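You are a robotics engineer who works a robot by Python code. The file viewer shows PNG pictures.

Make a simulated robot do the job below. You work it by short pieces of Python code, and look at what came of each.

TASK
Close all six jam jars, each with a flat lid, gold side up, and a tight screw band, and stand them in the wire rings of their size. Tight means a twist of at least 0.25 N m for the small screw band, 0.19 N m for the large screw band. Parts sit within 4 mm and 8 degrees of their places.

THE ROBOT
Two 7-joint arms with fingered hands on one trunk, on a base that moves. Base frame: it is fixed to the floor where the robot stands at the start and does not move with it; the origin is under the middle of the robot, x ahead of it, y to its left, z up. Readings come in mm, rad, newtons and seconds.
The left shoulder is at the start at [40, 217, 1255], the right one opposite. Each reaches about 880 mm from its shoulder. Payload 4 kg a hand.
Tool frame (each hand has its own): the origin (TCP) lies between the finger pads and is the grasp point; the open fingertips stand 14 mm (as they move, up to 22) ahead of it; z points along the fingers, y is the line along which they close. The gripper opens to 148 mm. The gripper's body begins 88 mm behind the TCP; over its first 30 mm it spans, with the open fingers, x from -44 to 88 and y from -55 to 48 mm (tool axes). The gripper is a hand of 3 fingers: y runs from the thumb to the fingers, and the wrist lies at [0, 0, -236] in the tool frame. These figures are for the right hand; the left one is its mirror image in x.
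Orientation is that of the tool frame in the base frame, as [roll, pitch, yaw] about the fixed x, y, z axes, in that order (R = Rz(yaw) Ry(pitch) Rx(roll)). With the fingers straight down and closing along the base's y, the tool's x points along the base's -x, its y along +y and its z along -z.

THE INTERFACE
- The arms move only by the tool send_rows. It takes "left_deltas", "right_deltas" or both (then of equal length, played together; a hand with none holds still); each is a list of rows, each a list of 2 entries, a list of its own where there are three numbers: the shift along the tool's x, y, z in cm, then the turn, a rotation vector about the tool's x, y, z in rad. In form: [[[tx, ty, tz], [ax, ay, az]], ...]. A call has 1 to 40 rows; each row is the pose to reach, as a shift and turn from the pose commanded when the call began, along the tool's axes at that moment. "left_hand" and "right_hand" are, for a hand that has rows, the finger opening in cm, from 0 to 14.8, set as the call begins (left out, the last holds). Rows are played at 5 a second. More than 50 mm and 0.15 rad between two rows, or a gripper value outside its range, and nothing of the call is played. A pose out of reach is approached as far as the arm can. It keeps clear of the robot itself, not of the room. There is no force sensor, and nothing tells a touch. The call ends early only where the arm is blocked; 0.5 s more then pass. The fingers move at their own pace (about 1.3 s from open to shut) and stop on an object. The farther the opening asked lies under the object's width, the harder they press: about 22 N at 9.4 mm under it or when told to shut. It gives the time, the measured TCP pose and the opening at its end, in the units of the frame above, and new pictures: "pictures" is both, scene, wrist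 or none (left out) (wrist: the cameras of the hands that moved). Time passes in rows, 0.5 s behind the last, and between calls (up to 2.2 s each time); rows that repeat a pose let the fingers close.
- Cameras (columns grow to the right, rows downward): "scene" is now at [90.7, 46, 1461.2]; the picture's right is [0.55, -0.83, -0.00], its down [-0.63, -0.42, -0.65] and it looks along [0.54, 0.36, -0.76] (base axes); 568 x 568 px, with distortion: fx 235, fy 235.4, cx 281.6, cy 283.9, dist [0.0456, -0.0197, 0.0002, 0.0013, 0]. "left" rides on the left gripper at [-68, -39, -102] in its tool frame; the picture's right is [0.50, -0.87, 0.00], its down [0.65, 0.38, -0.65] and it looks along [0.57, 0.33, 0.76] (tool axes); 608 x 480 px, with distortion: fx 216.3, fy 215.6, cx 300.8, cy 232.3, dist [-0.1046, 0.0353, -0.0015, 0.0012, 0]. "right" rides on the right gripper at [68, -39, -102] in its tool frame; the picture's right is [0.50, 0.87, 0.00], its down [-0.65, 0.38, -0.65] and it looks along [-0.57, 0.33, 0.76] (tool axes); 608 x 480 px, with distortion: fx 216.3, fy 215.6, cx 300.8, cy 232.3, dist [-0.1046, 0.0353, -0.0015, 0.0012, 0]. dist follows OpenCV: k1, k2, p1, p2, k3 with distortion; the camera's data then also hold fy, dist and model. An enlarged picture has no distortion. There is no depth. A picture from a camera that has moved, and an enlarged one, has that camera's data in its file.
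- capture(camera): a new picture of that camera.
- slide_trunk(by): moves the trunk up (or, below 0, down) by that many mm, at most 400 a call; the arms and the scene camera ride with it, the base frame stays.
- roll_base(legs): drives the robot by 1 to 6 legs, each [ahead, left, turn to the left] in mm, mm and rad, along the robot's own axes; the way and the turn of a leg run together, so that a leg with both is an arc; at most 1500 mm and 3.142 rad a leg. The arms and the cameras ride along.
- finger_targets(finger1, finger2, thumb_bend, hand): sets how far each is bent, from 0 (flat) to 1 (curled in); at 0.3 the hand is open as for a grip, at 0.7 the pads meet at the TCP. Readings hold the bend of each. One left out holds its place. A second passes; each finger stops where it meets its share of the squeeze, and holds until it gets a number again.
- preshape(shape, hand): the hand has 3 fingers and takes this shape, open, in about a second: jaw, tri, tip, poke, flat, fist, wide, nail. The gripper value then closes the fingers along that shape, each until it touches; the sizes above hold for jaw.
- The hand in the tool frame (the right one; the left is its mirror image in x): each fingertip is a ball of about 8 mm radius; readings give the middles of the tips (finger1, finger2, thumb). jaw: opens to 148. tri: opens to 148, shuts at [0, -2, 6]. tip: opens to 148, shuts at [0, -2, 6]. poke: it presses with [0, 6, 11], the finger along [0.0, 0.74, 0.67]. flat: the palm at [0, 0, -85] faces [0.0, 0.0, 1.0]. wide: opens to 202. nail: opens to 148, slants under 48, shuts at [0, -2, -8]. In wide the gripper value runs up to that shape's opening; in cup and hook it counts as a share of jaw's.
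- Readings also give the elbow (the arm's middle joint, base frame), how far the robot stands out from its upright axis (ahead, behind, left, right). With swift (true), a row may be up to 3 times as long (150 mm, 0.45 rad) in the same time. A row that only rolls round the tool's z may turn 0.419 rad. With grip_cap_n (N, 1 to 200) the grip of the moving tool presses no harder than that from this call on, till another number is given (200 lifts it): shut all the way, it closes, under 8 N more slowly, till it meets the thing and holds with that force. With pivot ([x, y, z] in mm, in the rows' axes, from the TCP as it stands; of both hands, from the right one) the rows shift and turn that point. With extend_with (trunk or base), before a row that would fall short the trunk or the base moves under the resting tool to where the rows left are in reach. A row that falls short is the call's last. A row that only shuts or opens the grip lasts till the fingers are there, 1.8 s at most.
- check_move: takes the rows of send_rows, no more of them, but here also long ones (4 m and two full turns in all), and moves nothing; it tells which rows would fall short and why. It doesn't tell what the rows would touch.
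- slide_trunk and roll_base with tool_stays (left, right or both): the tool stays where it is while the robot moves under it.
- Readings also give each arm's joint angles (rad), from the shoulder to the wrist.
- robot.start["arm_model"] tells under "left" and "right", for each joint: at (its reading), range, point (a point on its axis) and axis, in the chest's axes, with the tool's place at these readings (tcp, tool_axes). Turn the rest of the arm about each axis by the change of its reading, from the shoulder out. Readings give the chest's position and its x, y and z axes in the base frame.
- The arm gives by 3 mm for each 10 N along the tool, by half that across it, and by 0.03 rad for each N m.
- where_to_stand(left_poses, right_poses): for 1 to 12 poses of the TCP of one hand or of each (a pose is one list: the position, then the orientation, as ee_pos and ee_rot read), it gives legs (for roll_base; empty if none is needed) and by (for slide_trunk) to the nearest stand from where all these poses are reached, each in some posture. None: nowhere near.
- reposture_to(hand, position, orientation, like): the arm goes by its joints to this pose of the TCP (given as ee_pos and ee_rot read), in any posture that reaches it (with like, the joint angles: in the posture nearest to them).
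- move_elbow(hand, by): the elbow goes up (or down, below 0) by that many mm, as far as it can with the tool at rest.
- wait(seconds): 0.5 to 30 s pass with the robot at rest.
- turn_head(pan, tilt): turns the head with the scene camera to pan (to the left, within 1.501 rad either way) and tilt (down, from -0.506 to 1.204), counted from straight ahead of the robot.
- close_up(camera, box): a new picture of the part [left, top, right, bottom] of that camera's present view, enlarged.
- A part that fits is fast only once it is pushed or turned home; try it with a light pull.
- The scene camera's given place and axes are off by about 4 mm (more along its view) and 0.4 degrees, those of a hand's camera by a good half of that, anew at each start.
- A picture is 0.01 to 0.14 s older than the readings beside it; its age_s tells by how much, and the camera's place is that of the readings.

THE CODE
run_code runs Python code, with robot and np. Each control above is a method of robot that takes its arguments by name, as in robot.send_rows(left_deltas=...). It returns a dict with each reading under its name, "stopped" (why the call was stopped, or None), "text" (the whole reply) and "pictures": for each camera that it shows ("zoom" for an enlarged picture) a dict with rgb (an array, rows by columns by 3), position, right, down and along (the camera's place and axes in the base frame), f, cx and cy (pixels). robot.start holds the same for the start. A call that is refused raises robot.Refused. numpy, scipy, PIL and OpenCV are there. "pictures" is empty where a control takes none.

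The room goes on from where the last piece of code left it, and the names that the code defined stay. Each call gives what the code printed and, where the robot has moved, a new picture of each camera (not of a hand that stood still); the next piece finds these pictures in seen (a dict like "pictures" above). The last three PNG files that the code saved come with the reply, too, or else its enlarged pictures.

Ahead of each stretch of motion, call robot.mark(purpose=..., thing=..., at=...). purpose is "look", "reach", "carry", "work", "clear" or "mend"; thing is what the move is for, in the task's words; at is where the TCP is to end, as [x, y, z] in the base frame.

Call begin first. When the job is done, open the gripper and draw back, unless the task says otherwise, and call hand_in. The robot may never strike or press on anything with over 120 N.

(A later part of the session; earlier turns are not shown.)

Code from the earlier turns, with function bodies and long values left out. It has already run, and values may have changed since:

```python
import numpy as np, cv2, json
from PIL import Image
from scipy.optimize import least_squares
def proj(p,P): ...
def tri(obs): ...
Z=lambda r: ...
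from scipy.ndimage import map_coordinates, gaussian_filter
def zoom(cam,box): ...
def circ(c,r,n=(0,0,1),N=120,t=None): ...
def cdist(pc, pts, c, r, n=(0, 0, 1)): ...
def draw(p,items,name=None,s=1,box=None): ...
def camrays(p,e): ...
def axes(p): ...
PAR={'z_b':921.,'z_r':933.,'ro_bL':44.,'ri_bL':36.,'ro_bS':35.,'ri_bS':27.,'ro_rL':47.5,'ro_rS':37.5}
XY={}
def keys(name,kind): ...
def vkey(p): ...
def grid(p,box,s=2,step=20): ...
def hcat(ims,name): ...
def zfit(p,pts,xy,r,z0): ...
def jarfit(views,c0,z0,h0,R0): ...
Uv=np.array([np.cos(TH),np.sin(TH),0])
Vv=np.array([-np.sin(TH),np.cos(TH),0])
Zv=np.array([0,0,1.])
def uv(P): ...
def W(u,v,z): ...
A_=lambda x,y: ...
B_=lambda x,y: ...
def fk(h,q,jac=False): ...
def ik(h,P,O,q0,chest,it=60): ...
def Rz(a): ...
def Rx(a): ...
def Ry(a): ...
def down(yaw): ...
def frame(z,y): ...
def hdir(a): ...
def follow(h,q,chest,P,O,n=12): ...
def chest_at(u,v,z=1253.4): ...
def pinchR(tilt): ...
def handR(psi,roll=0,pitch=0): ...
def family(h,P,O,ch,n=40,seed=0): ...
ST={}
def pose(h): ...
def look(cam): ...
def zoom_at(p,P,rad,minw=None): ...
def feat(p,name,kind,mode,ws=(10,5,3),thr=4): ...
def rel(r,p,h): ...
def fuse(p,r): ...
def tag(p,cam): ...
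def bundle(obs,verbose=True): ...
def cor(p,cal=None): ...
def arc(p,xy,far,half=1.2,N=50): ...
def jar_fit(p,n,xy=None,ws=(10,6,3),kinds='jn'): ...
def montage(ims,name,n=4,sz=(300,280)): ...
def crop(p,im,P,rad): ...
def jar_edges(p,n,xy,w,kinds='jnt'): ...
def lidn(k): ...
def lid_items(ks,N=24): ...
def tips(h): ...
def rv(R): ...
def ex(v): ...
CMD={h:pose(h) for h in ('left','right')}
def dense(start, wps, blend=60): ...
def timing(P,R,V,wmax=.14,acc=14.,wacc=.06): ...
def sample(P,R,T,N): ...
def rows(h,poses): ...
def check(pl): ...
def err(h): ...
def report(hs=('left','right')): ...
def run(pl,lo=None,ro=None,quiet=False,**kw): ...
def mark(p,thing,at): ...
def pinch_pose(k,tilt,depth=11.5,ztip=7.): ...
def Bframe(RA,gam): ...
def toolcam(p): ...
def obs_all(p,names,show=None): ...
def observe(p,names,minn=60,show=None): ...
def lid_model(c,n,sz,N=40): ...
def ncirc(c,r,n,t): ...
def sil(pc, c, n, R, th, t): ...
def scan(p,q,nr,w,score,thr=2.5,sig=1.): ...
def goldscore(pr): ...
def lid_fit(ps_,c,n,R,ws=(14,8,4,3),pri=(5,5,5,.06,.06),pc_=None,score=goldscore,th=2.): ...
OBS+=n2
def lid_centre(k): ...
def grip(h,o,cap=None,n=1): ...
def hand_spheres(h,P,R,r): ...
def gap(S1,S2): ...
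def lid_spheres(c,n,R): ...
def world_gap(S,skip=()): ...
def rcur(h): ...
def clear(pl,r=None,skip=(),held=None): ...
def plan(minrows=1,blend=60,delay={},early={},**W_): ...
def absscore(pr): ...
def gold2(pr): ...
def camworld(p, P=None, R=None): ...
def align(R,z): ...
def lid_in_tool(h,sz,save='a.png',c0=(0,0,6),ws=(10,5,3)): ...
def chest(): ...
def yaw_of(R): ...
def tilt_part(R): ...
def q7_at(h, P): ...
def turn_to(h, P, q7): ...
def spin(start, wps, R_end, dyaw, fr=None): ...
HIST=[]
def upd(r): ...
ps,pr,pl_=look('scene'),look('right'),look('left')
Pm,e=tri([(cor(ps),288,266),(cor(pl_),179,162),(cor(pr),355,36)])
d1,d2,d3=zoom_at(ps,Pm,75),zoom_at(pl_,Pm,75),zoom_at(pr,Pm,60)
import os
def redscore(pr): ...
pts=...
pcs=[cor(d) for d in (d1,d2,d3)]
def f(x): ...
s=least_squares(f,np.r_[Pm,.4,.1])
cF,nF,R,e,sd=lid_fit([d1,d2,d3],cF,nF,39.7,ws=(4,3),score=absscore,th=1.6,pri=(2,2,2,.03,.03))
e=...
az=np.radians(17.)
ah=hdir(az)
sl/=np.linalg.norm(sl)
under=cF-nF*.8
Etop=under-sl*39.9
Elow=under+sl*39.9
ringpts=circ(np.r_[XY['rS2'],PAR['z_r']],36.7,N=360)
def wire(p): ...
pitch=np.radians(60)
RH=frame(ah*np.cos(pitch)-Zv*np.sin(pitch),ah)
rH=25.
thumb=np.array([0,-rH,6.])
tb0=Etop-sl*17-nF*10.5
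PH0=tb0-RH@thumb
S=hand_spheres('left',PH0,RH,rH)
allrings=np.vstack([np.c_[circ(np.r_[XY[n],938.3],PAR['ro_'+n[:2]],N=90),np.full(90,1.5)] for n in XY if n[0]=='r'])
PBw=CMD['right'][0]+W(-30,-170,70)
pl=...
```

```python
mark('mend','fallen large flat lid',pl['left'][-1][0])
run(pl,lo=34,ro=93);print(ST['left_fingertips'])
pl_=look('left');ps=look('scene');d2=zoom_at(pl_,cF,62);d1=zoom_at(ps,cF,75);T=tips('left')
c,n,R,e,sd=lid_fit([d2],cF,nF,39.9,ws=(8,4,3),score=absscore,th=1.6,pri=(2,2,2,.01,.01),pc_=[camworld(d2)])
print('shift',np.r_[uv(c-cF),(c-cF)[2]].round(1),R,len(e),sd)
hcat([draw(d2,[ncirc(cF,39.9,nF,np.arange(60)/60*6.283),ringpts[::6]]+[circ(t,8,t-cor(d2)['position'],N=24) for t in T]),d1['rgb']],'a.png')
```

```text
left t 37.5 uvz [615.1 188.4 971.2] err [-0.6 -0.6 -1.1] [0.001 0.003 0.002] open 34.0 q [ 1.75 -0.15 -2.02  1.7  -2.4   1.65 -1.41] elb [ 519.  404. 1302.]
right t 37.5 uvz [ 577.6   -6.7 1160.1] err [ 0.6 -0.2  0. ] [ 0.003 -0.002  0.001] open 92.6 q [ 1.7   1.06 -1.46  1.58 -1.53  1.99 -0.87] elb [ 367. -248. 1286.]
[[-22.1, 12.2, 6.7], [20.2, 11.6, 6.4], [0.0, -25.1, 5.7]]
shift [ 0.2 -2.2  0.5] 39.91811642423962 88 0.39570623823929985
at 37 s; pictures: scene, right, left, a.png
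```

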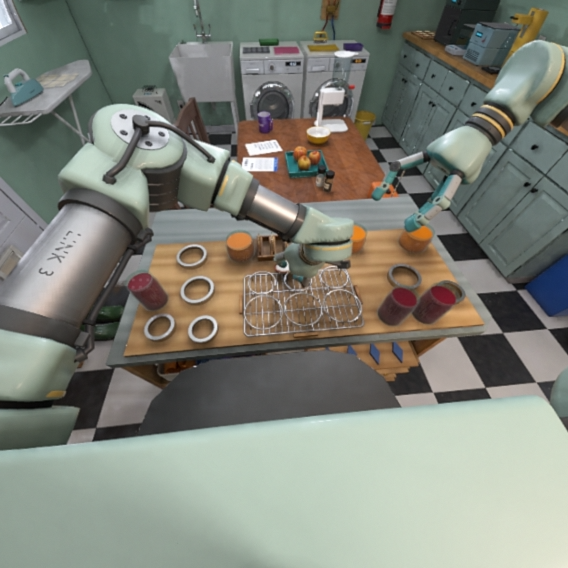

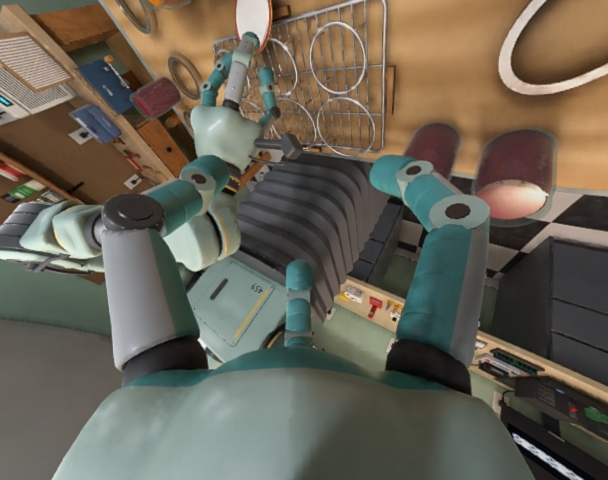

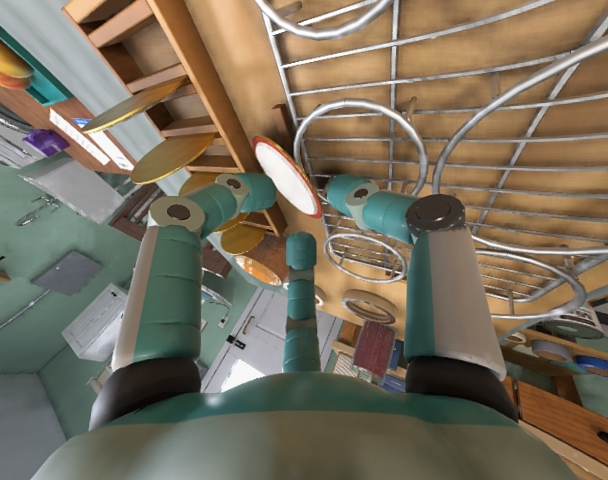

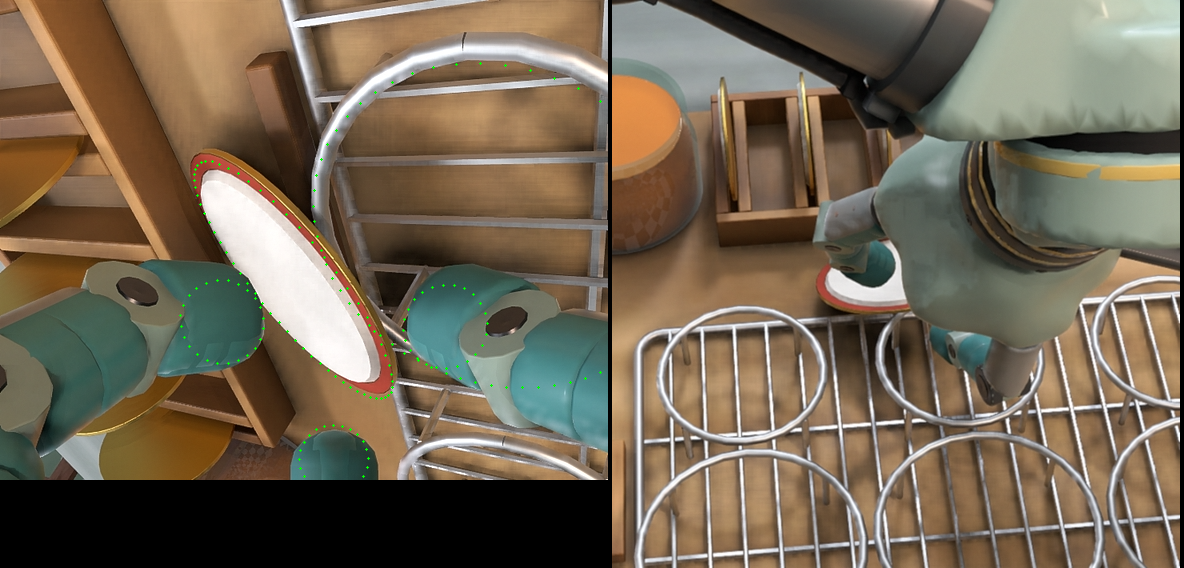

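```python
def ring_close(p,n):
    # wire middle from its two flanks, for close views
    pc=cor(p);c=np.r_[XY[n],PAR['z_r']];r=PAR['ro_'+n[:2]];t=np.arange(120)*2*np.pi/120
    im=gaussian_filter(p['rgb'].astype(float),(.6,.6,0));ch=(im[...,0]-im[...,2])/(im[...,0]+20)
    for w in (4.,2.,1.2):
        P=circ(c,r,t=t);q=proj(pc,P);tg=proj(pc,circ(c,r,t=t+.01))-q;tg/=np.linalg.norm(tg,axis=1)[:,None];nr=np.stack([tg[:,1],-tg[:,0]],1)
        T3=circ(c,r,t=t+.01)-P;s3=np.cross(T3,P-pc['position']);s3/=np.linalg.norm(s3,axis=1)[:,None]
        k=abs(((proj(pc,P+s3)-q)*nr).sum(1));out=[]
        for i in range(len(t)):
            s=np.arange(-w,w+.01,.1)*k[i];hw=1.6*k[i]
            if (P[i]-pc['position'])@pc['along']<20:continue
            g=lambda o:map_coordinates(ch,(q[i]+(s+o)[:,None]*nr[i]).T[::-1],order=1,cval=np.nan)
            d=max(1.,.3*k[i]);sc=np.minimum(g(hw+d)-g(hw-d),g(-hw-d)-g(-hw+d))+.25*(g(hw+d)+g(-hw-d)-2*g(0))
            if np.isnan(sc).any():continue
            j=np.argmax(sc)
            if sc[j]>.15 and 0<j<len(s)-1:out.append(q[i]+s[j]*nr[i])
        e=np.array(out)
        if len(e)<15:return None
        s_=least_squares(lambda x:np.r_[cdist(pc,e,c+x,r),x*[.2,.2,.5]],np.zeros(3),loss='cauchy',f_scale=.6);c=c+s_.x
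    ok=abs(s_.fun[:-3])<.8;print(p['cam'],n,ok.sum(),np.r_[uv(c[:2]-XY[n]),c[2]-PAR['z_r']].round(1))
    return (n,'o',p,e[ok]) if ok.sum()>35 else None
zL=zoom('left',[240,0,608,290]);pr=look('right');zR=zoom('right',[240,0,440,158])
new=[o for o in [ring_close(zL,n) for n in ('rS2','rL2','rS1')]+[ring_close(zR,n) for n in ('rS3','rL3')] if o]
hcat([draw(p,[o[3] for o in new if o[2] is p]) for p in (zL,zR)],'a.png')
OBS+=new;bundle(OBS)
```

```text
left rS2 40 [-1.  -1.8 -0.3]
left rL2 27 [-1.  -1.2 -1.4]
left rS1 85 [-0.6 -1.5 -1.5]
right rS3 99 [-1.   1.1 -0.7]
right rL3 79 [-0.9  0.9 -0.4]
scene [-0.7  2.5 -6.  -1.8  2.3 -2.6] +- [0.8 0.9 1.1 0.8 0.9 1. ]
left [-0.3  0.2  4.9 -0.3 -3.2  1.6] +- [0.5 0.6 0.8 0.8 0.9 1. ]
right [ 1.2  0.2 -2.1  2.1 -0.7 -2.9] +- [0.5 0.7 0.8 0.7 0.9 0.9]
{'rb_jL': (42.7, 0.3), 'rb_jS': (30.7, 0.3), 'ri_bL': (35.8, 0.1), 'ri_bS': (26.8, 0.0), 'rj_jL': (36.9, 0.1), 'rj_jS': (28.0, 0.1), 'rn_jL': (36.8, 0.1), 'rn_jS': (27.9, 0.1), 'ro_bL': (43.3, 0.1), 'ro_bS': (34.4, 0.1), 'ro_rL': (46.7, 0.1), 'ro_rS': (36.8, 0.1), 'rt_jL': (39.9, 0.2), 'z_b': (924.9, 0.9), 'z_r': (937.8, 0.9), 'zb_jL': (910.3, 1.0), 'zb_jS': (908.4, 1.0), 'zj_jL': (959.6, 0.9), 'zj_jS': (995.6, 0.9), 'zn_jL': (968.6, 0.9), 'zn_jS': (1005.0, 0.9), 'zt_jL': (968.5, 1.0)}
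{'bL1': [724.5, 484.8], 'bL2': [598.1, 454.2], 'bL3': [590.0, -123.6], 'bS1': [479.3, 427.5], 'bS2': [495.4, 532.6], 'bS3': [529.9, -223.8], 'jL1': [734.3, 337.3], 'jL2': [736.4, -6.9], 'jL3': [721.4, -204.0], 'jS1': [579.1, 563.3], 'jS2': [479.5, -44.9], 'jS3': [477.0, -132.8], 'rL1': [504.7, 278.3], 'rL2': [504.9, 178.6], 'rL3': [504.9, 78.7], 'rS1': [594.6, 278.3], 'rS2': [594.6, 178.7], 'rS3': [594.7, 78.8]} sd xy 0.5
rms 0.42 view max [0.3 0.8 0.7 1.2 0.4 0.7]
at 37 s; pictures: a.png
```

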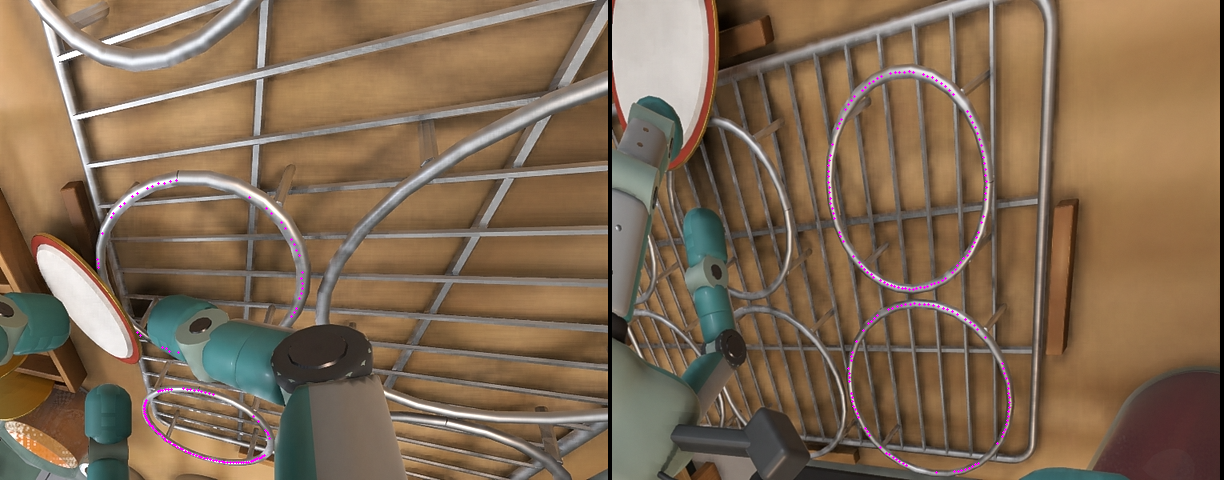

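```python
ZB=909.6;ZT={'L':968.6,'S':1005.0}
d3=zoom_at(pr,cF,60)
c,n,R,e,sd=lid_fit([d1,d2,d3],cF-[.5,0,.6],nF,39.9,ws=(6,4,3),score=absscore,th=2.,pri=(2,2,2,.01,.01))
print('shift',np.r_[uv(c-cF),(c-cF)[2]].round(1),(n-nF).round(3),R,len(e),sd)
hcat([draw(p,[ncirc(c+s*n,R,n,np.arange(60)/60*6.283) for s in (-1,1)],s=2,box=b) for p,b in ((d2,(170,130,420,410)),(d3,(0,0,608,280)))],'a.png')
cF2,nF2=c,n
sl=ah-n*(ah@n);sl/=np.linalg.norm(sl);under=c-n*1.;Etop=under-sl*39.9;Elow=under+sl*39.9;axr=np.cross(-sl,n);axr/=np.linalg.norm(axr)
ringpts=circ(np.r_[XY['rS2'],PAR['z_r']],36.8,N=360);th0=np.arcsin(-sl[2])
def tbpos(dth,ov,below=8.):
    Q=ex(axr*dth);return Elow+Q@(-sl*(79.8-ov)-n*below)
way=[(tbpos(0,-15,10.8),10),(tbpos(0,1.8,10.8),8),(tbpos(0,1.8),4),(tbpos(.08,1.3),4),(tbpos(.16,3),5),(tbpos(.26,7),6),(tbpos(.40,10),8),(tbpos(np.radians(58)-th0,11.5),8)]
for p,_ in way:print(uv(p).round(1),p[2].round(1),round(wire(p),1))
```

```text
shift [ 0.3 -0.2 -0.5] [-0.004 -0.003  0.002] 39.966859404941225 163 0.4321025400957127
[602.5 184.7] 940.5 27.0
[616.9 189.2] 933.1 13.0
[618.1 189.5] 935.6 11.2
[620. 190.] 941.7 9.8
[624.1 191.1] 946.3 9.8
[630.9 193.1] 950.3 12.7
[638.9 195.5] 956.0 21.1
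[647.6 198. ] 962.4 31.4
at 37 s; pictures: a.png
```

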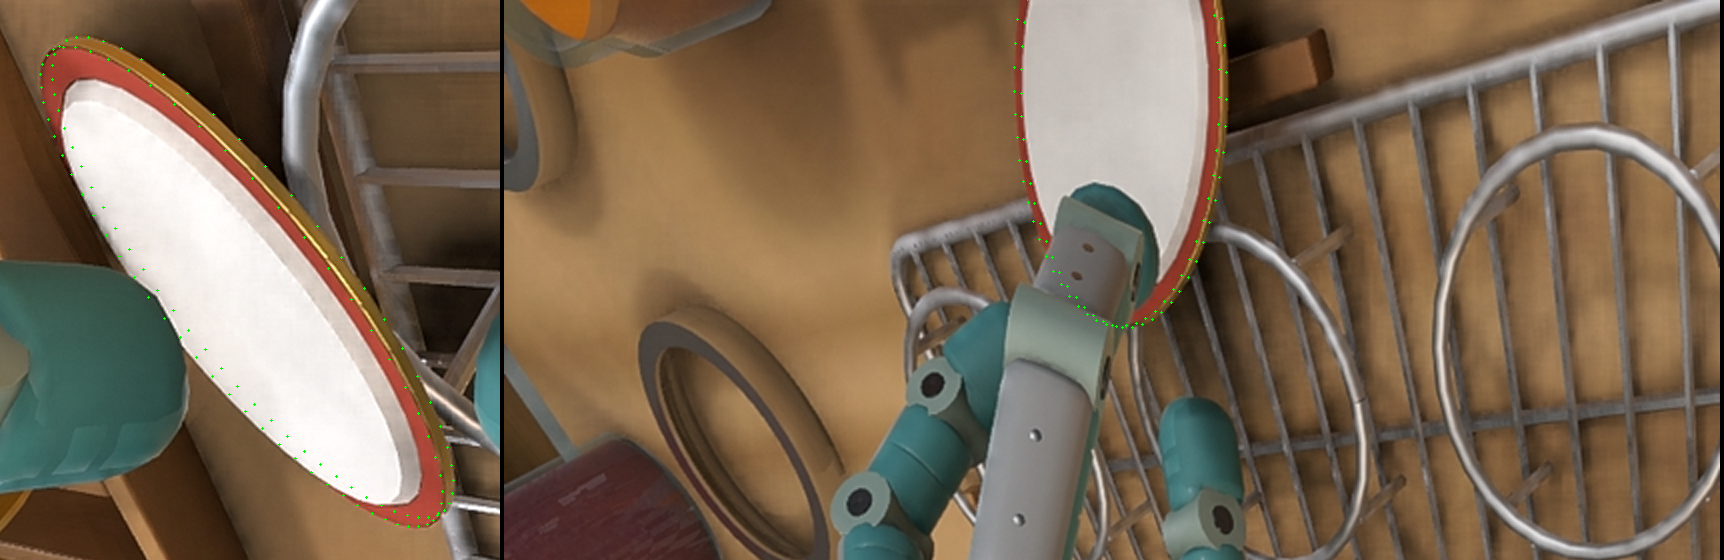

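```python
LR={'L':40.0,'S':31.0}
thumb=np.array(ST['left_fingertips'][2]);offL=W(.4,.5,.7)
WP=[(p-RH@thumb+offL,RH,s) for p,s in way]
mark('mend','fallen large flat lid',WP[-1][0])
run(plan(left=WP[:2],blend=5));print(ST['left_fingertips'])
pl_=look('left');d2=zoom('left',[230,120,390,250]);T=tips('left')
c,n,R,e,sd=lid_fit([d2],cF2,nF2,40,ws=(8,4,3),score=absscore,th=2.,pri=(2,2,2,.01,.01),pc_=[camworld(d2)])
tb=CMD['left'][0]+RH@ST['left_fingertips'][2]
print('thumb: below',((c-n)-tb)@n,'overlap',(tb-(c-sl*40))@sl,len(e))
draw(d2,[e]+[circ(t,8,t-cor(d2)['position'],N=24) for t in T],'a.png',s=2)
```

```text
left t 38.9 uvz [635.7 193.9 950.5] err [ 0.4 -1.4 -0.8] [0.001 0.003 0.002] open 34.0 q [ 1.7  -0.14 -2.05  1.63 -2.42  1.59 -1.44] elb [ 519.  410. 1289.]
[[-22.1, 12.2, 6.7], [20.2, 11.6, 6.4], [0.0, -25.1, 5.7]]
thumb: below 10.031194695372104 overlap 2.769613455505169 73
at 39 s; pictures: scene, left, a.png
```

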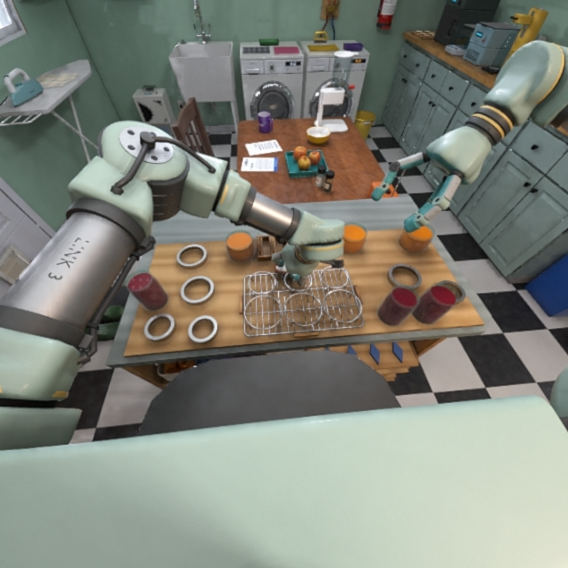

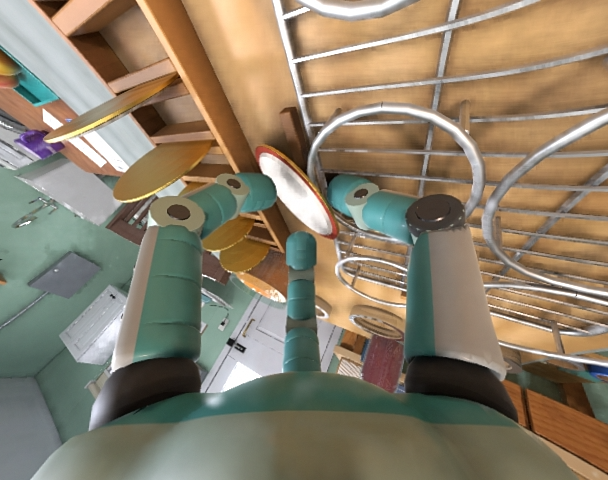

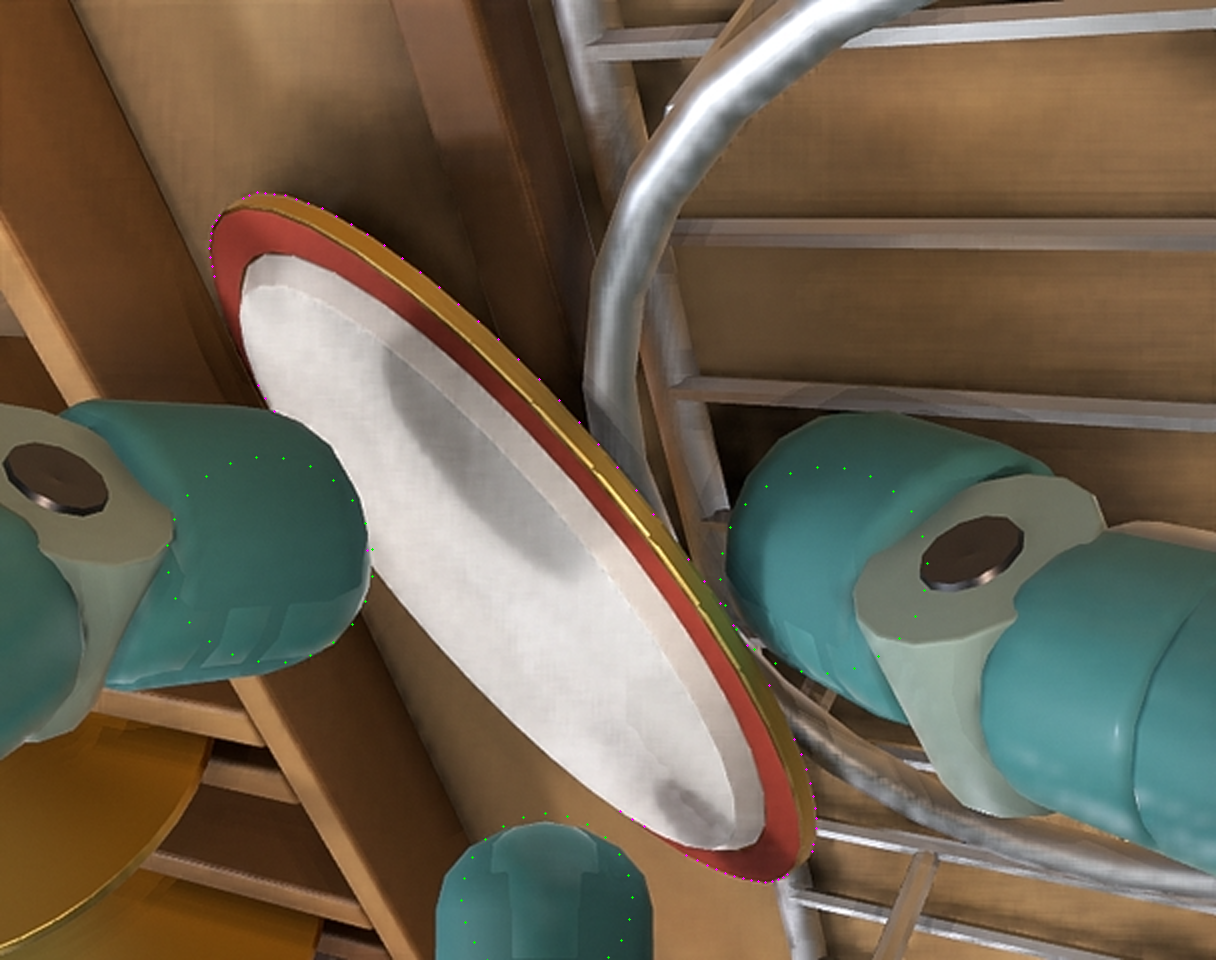

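```python
run(plan(left=WP[2:],blend=3));print(ST['left_fingertips'])
pl_=look('left');d2=zoom('left',[230,120,390,270]);T=tips('left');pr=look('right')
Q=ex(axr*(np.radians(58)-th0));cg=Elow+Q@(cF2-Elow);ng=Q@nF2;d3=zoom_at(pr,cg,70)
hcat([draw(p,[ncirc(cg,40,ng,np.arange(60)/60*6.283)]) for p in (d2,d3)],'a.png')
```

```text
left t 41.0 uvz [665.8 204.6 980.5] err [-0.2  0.6 -0.1] [0.001 0.003 0.002] open 32.8 q [ 1.75 -0.1  -2.02  1.57 -2.35  1.57 -1.54] elb [ 519.  423. 1309.]
[[-22.1, 12.2, 6.7], [20.2, 11.6, 6.4], [-0.6, -24.2, 6.2]]
Traceback (most recent call last):
  File "code47", line 5, in <module>
    hcat([draw(p,[ncirc(cg,40,ng,np.arange(60)/60*6.283)]) for p in (d2,d3)],'a.png')
          ~~~~^^^^^^^^^^^^^^^^^^^^^^^^^^^^^^^^^^^^^^^^^^^^
  File "code5", line 56, in draw
    im=np.ascontiguousarray(p['rgb'].copy());im=cv2.resize(im,None,fx=s,fy=s,interpolation=cv2.INTER_CUBIC);pc=cor(p)
                            ~^^^^^^^
TypeError: 'NoneType' object is not subscriptable
at 41 s; pictures: scene, left, 170_zoom.png
```

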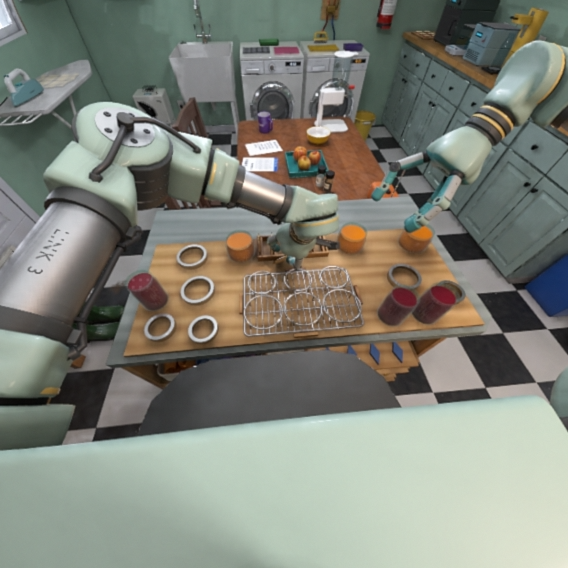

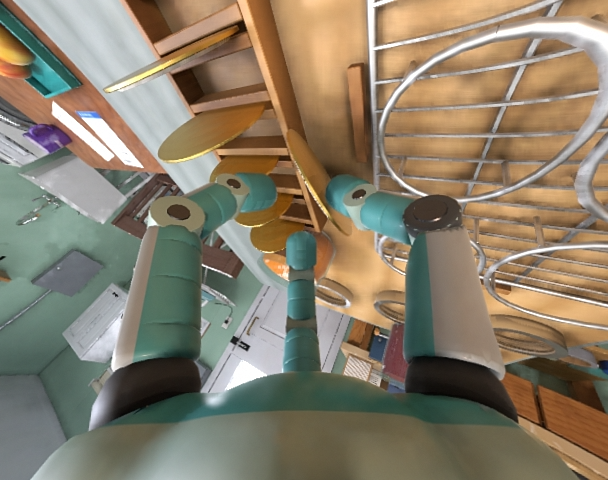

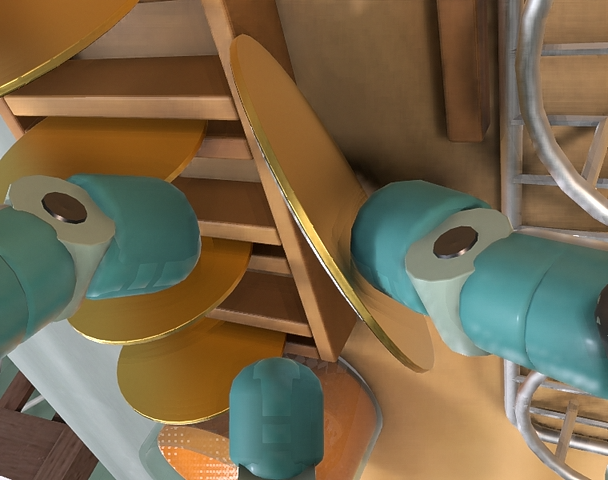

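```python
c,n,R,e,sd=lid_fit([d2],cg,ng,40,ws=(25,14,8,4,3),score=absscore,th=2.,pri=(4,4,3,.1,.1),pc_=[camworld(d2)])
P,R_=CMD['left'];print('in tool',(R_.T@(c-P)).round(1),(R_.T@n).round(3),len(e),sd,'world',uv(c).round(1),c[2].round(1),'slope',np.degrees(np.arccos(n[2])),'low z',c[2]-40*np.sqrt(1-n[2]**2))
print('guess',(R_.T@(cg-P)).round(1),(R_.T@ng).round(3))
draw(d2,[e,ncirc(c-n,40,n,np.arange(60)/60*6.283)],'a.png',s=2)
```

```text
in tool [ -0.6 -15.4  30.7] [ 0.079  0.996 -0.039] 68 0.49016673976567215 world [668.1 204.1] 946.4 slope 57.879267812863674 low z 912.5071364223016
guess [  0.  -15.9  34.1] [-0.01   0.999 -0.035]
at 41 s; pictures: a.png
```

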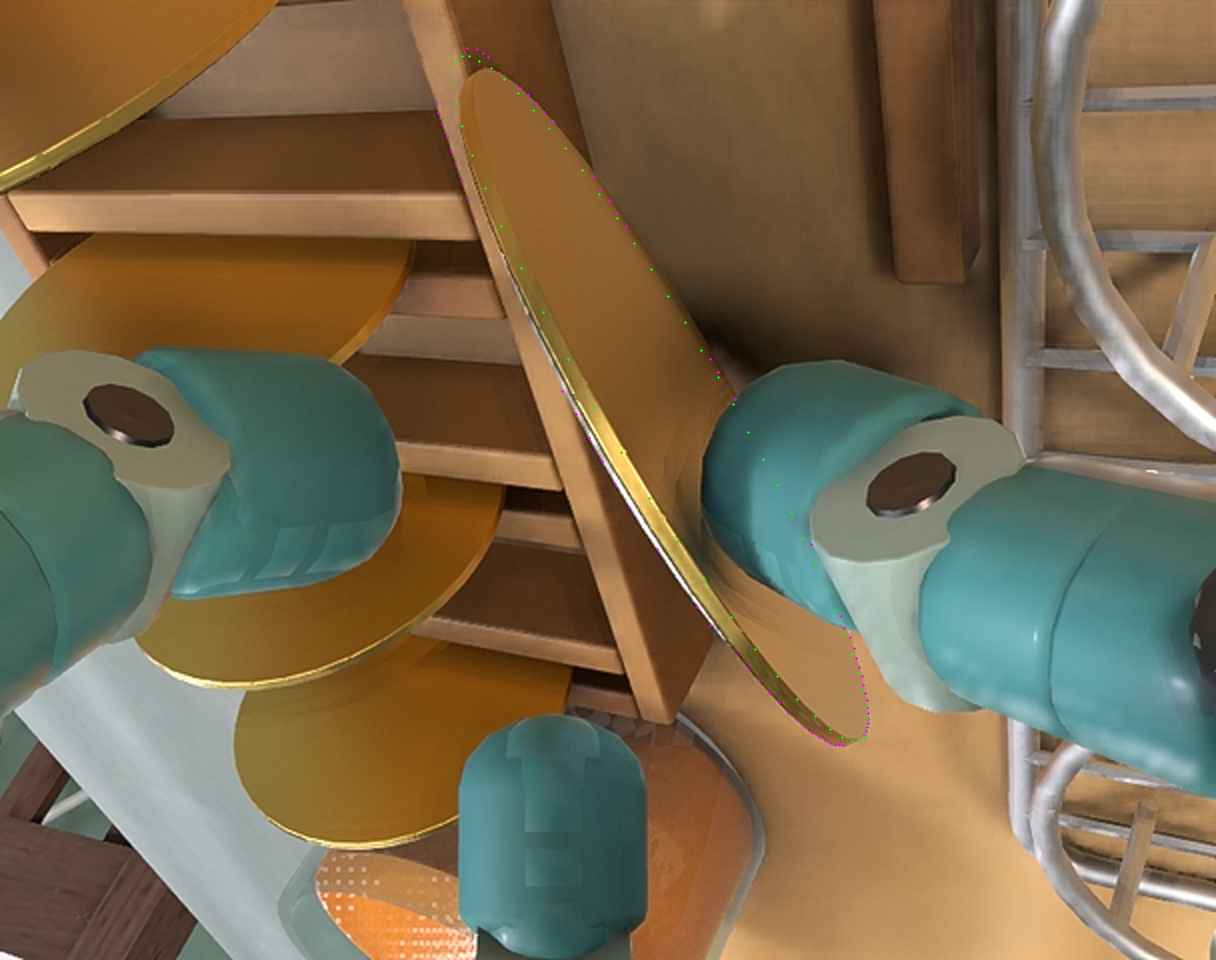

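```python
P,R_=CMD['left'];piv=P+R_@[0,-3.8,6];R2=frame(ah*np.cos(np.radians(69))-Zv*np.sin(np.radians(69)),ah);P2=piv-R2@[0,-3.8,6]+Zv*3.5
run(plan(left=[(P2,R2)],minrows=3),lo=0,grip_cap_n=12);print(ST['left_fingertips'],ST['left_opening'])
RA=handR(-1.25,0,.3);HC=W(600,170,1055);RB=Bframe(RA,np.radians(210));lidA=np.array([0,-3.8,34.]);PA=HC-RA@lidA;PBpre=HC-RB[:,2]*50
pl=plan(left=[(P2+Zv*45-ah*18,R2,20),(PA+Zv*10+Vv*10,ex(rv(RA@R2.T)*.75)@R2),(PA,RA)],right=[(PBpre-RB[:,2]*50,RB),(PBpre,RB,25)],blend=30,delay={'right':12},early={'left':2})
held={'left':lid_spheres(lidA,[0,1,0],40)};clear(pl,skip=('rack',),held=held);r=check(pl)
Image.fromarray(zoom('left',[230,120,390,270])['rgb']).save('a.png')
```

```text
left t 42.5 uvz [667.  204.7 984. ] err [-0.1  0.4  0. ] [ 0.004 -0.001 -0.001] open 5.7 q [ 1.73 -0.06 -1.96  1.48 -2.19  1.54 -1.71] elb [ 524.  438. 1302.]
[[-6.9, 4.2, 4.9], [6.2, 3.2, 4.8], [0.4, -11.4, 6.4]] 5.7
hands gap (35.8, 21) world {'left': (10.2, 'board', 0), 'right': (126.0, 'lid5', 21)}
rows 22 every row is in reach
left fingertips at the last pose, as now bent (base frame): [[506.0, 375.0, 1056.0], [495.0, 367.0, 1056.0], [504.0, 367.0, 1070.0]]
right fingertips at the last pose, as now bent (base frame): [[556.0, 295.0, 1081.0], [472.0, 330.0, 1106.0], [547.0, 386.0, 1106.0]]
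at 43 s; pictures: scene, left, a.png
```

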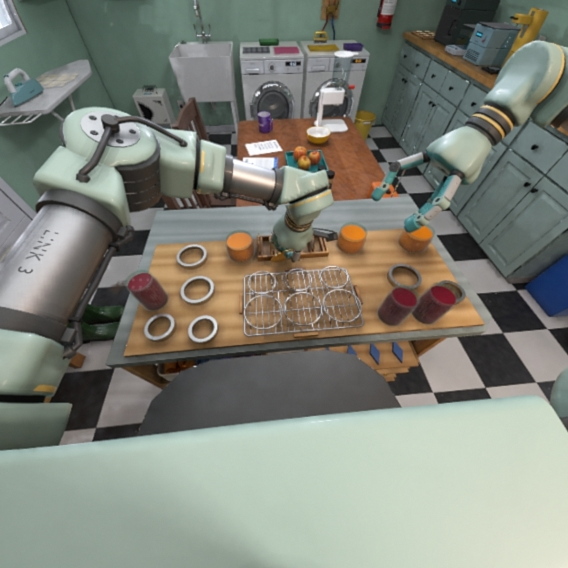

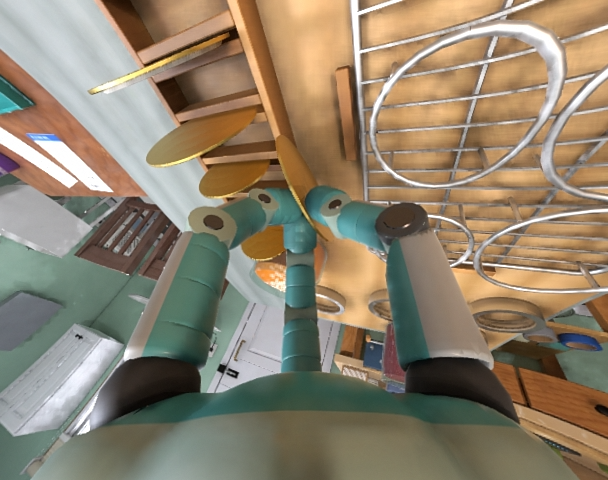

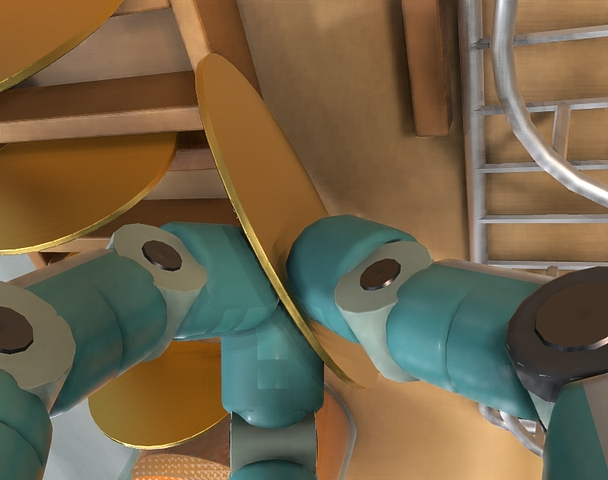

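```python
mark('mend','fallen large flat lid',PA);run(pl);print(ST['left_fingertips'],ST['left_opening'])
def measure_lid(A,B,c0,n0,sz):
    pB=look(B);z=zoom_at(pB,c0,LR[sz]+15);ps=look('scene');zs=zoom_at(ps,c0,70);zl=zoom(A,[245,120,365,260])
    best=None
    for ws in ((14,8,4,3),(24,14,8,4,3)):
        o=lid_fit([z,zs,zl],c0,n0,LR[sz],ws=ws,score=gold2,pri=(5,5,5,.15,.15),th=2.)
        if best is None or len(o[3])>len(best[3]):best=o
    c,n,R,e,sd=best
    c2,n2,R2,e2,sd2=lid_fit([z],c,n,LR[sz],ws=(6,4,3),score=gold2,pri=(3,3,3,.005,.005),th=2.,pc_=[camworld(z)])
    PA,RA=CMD[A];print('in A',(RA.T@(c-PA)).round(1),(RA.T@n).round(3),round(R,2),len(e),round(sd,2),'| B only',(CMD[B][1].T@(c2-c)).round(1),len(e2),round(sd2,2))
    hcat([draw(p,[ncirc(c+n,R,n,np.arange(60)/60*6.283)]) for p in (z,zs,zl)],'a.png')
    return (c+2*c2)/3,n
cL,nL=measure_lid('left','right',HC,-RA[:,1],'L')
```

```text
left t 48.1 uvz [ 589.3  202.  1061.8] err [-0.1  0.1  0.4] [ 0.002  0.002 -0.003] open 5.8 q [ 0.78  0.54 -0.95  2.11 -2.31  0.84 -0.25] elb [ 403.  653. 1035.]
right t 48.1 uvz [ 603.6  155.8 1103.2] err [-1.  -0.2  0.4] [0.005 0.003 0.003] open 92.6 q [ 1.68  0.65 -1.49  1.75 -1.8   1.78 -0.29] elb [ 473. -143. 1292.]
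[[-5.4, 3.8, 3.8], [4.9, 4.1, 4.6], [0.0, -9.2, 4.7]] 5.8
in A [ 4.2 -3.  35.7] [-0.002 -0.999  0.043] 39.79 206 0.46 | B only [ 0.3 -0.1  0.8] 106 0.27
at 48 s; pictures: scene, right, left, a.png
```

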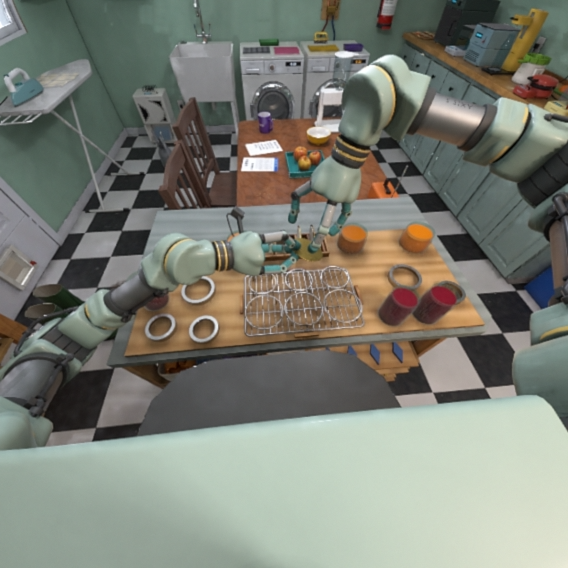

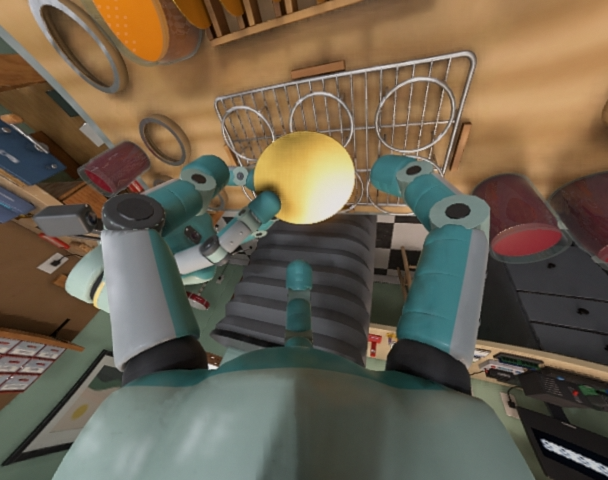

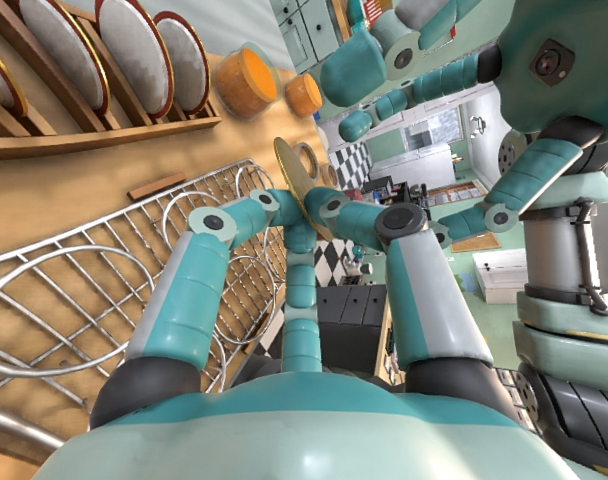

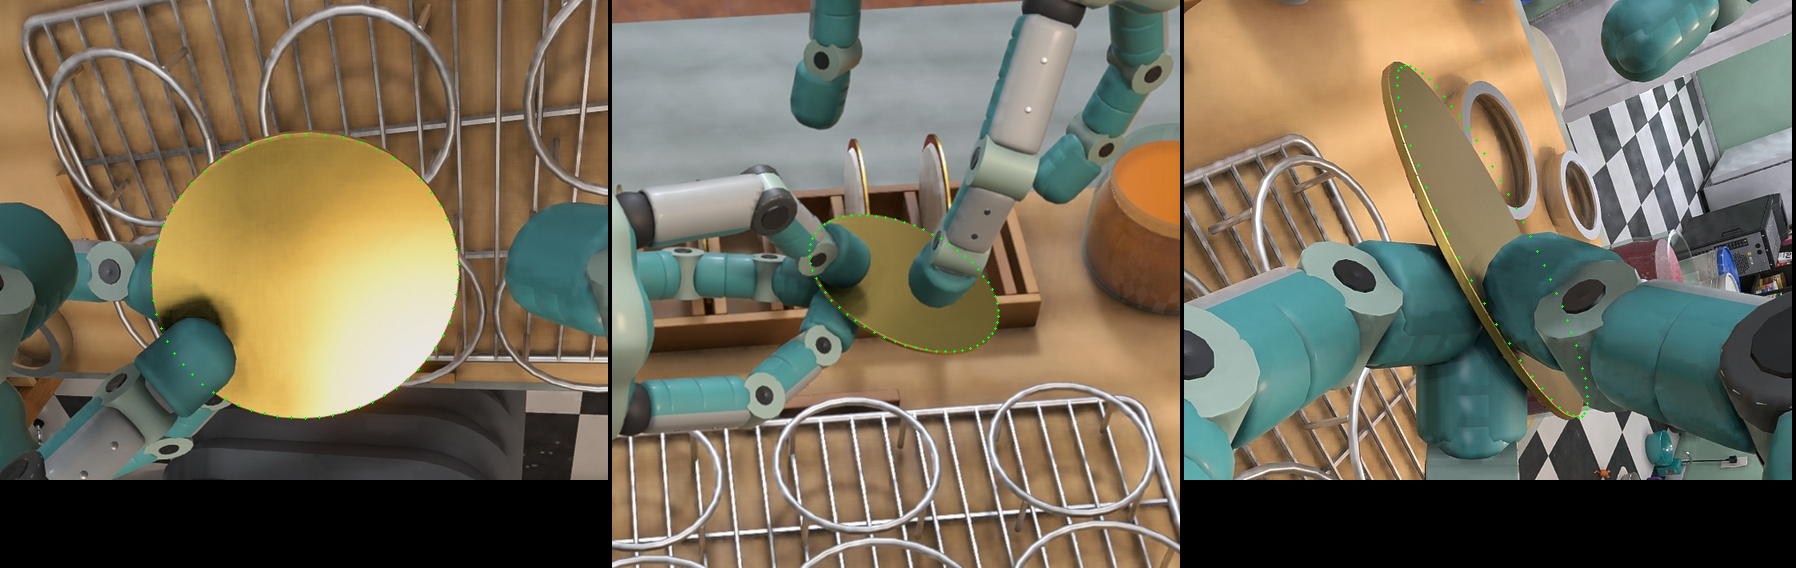

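```python
LR={'L':39.9,'S':30.9}
def Bpose(A,B,c,n,gam,zl=-2.5):
    PA,RA=CMD[A];z=-n;g=PA+RA@[0,0,-5]-c;g-=z*(g@z);g/=np.linalg.norm(g)
    x=np.cos(gam)*g-np.sin(gam)*np.cross(z,g);R=np.stack([x,np.cross(z,x),z],1);return c-z*zl,R
PB,RB2=Bpose('left','right',cL,nL,np.radians(210))
pl=plan(right=[(PB-RB2[:,2]*22,RB2,25),(PB,RB2,14)]);clear(pl)
mark('reach','large flat lid',PB);run(pl)
lid_in_tool('right','L',c0=(0,0,-2.5))
grip('right',73,5);lid_in_tool('right','L',c0=(0,0,-2.5))
hcat([zoom('left',[220,80,420,260])['rgb'],zoom_at(look('scene'),cL,60)['rgb']],'b.png')
```

```text
hands gap (14.0, 4) world {'right': (78.3, 'rack', 4)}
right t 50.1 uvz [ 595.5  168.5 1051.2] err [-0.8  0.4  0.4] [0.004 0.002 0.002] open 92.6 q [ 1.56  0.66 -1.48  1.8  -1.84  1.67 -0.12] elb [ 473. -146. 1254.]
lid in tool [ 0.5 -0.2 -2.6] [-0.001  0.009 -1.   ] 39.91 101 0.32
right t 51.6 open 73.1 [[38.6, 21.7, 5.5], [-39.3, 22.0, 6.3], [0.3, -44.9, 5.9]] [0.5, 0.5, 0.5]
lid in tool [ 0.6  1.  -3.1] [-0.022 -0.001 -1.   ] 39.91 103 0.38
at 52 s; pictures: scene, right, a.png, b.png
```

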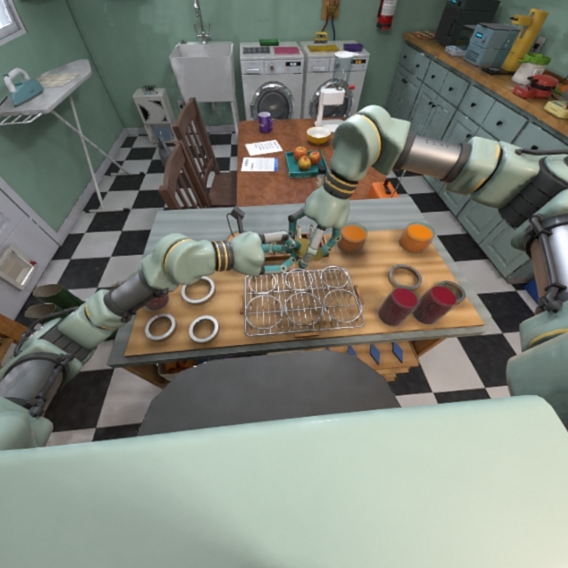

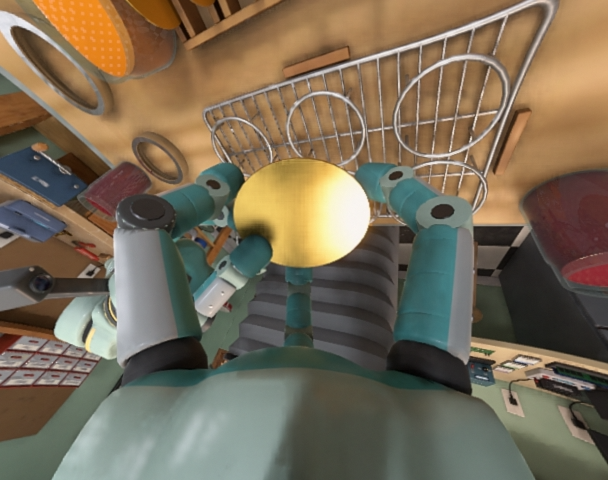

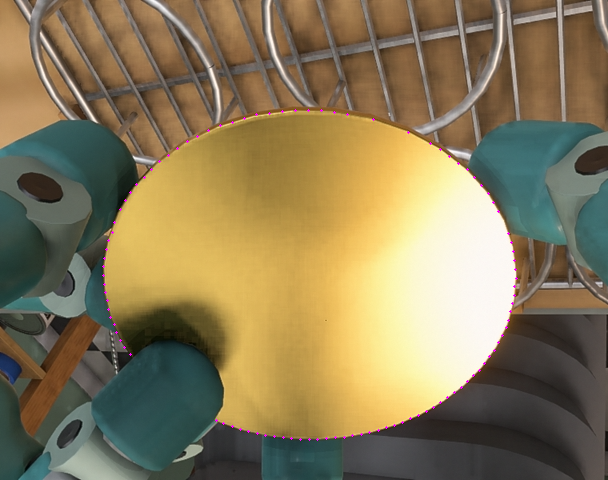

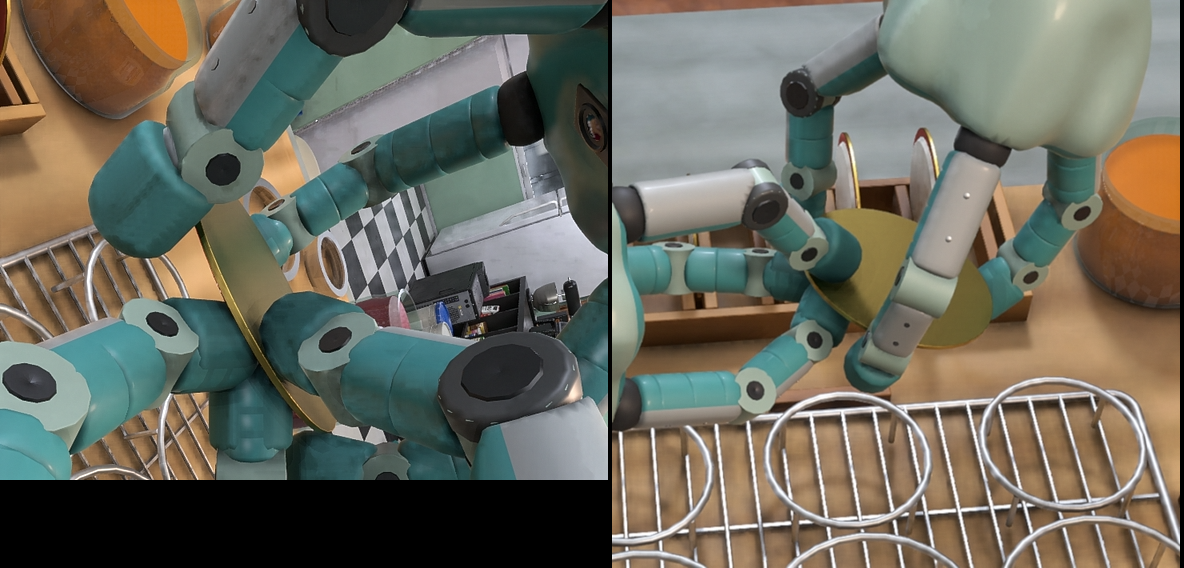

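```python
PA0,RA0=CMD['left']
mark('clear','large flat lid',PA0-RA0[:,2]*30)
grip('left',22);print(ST['right_fingertips'],ST['right_opening'])
lid_in_tool('right','L',c0=(0,0,-2.5))
hcat([zoom('left',[220,80,420,260])['rgb'],zoom_at(look('scene'),cL,60)['rgb']],'b.png')
```

```text
left t 52.7 open 21.2 [[-15.0, 8.9, 6.2], [15.9, 9.0, 6.1], [0.6, -18.8, 6.4]] [0.65, 0.65, 0.64]
[[39.3, 23.1, 6.1], [-39.3, 22.0, 6.3], [0.3, -44.9, 5.9]] 73.3
lid in tool [ 1.   1.1 -2.5] [-0.05  -0.012 -0.999] 39.91 104 0.44
at 53 s; pictures: scene, left, a.png, b.png
```

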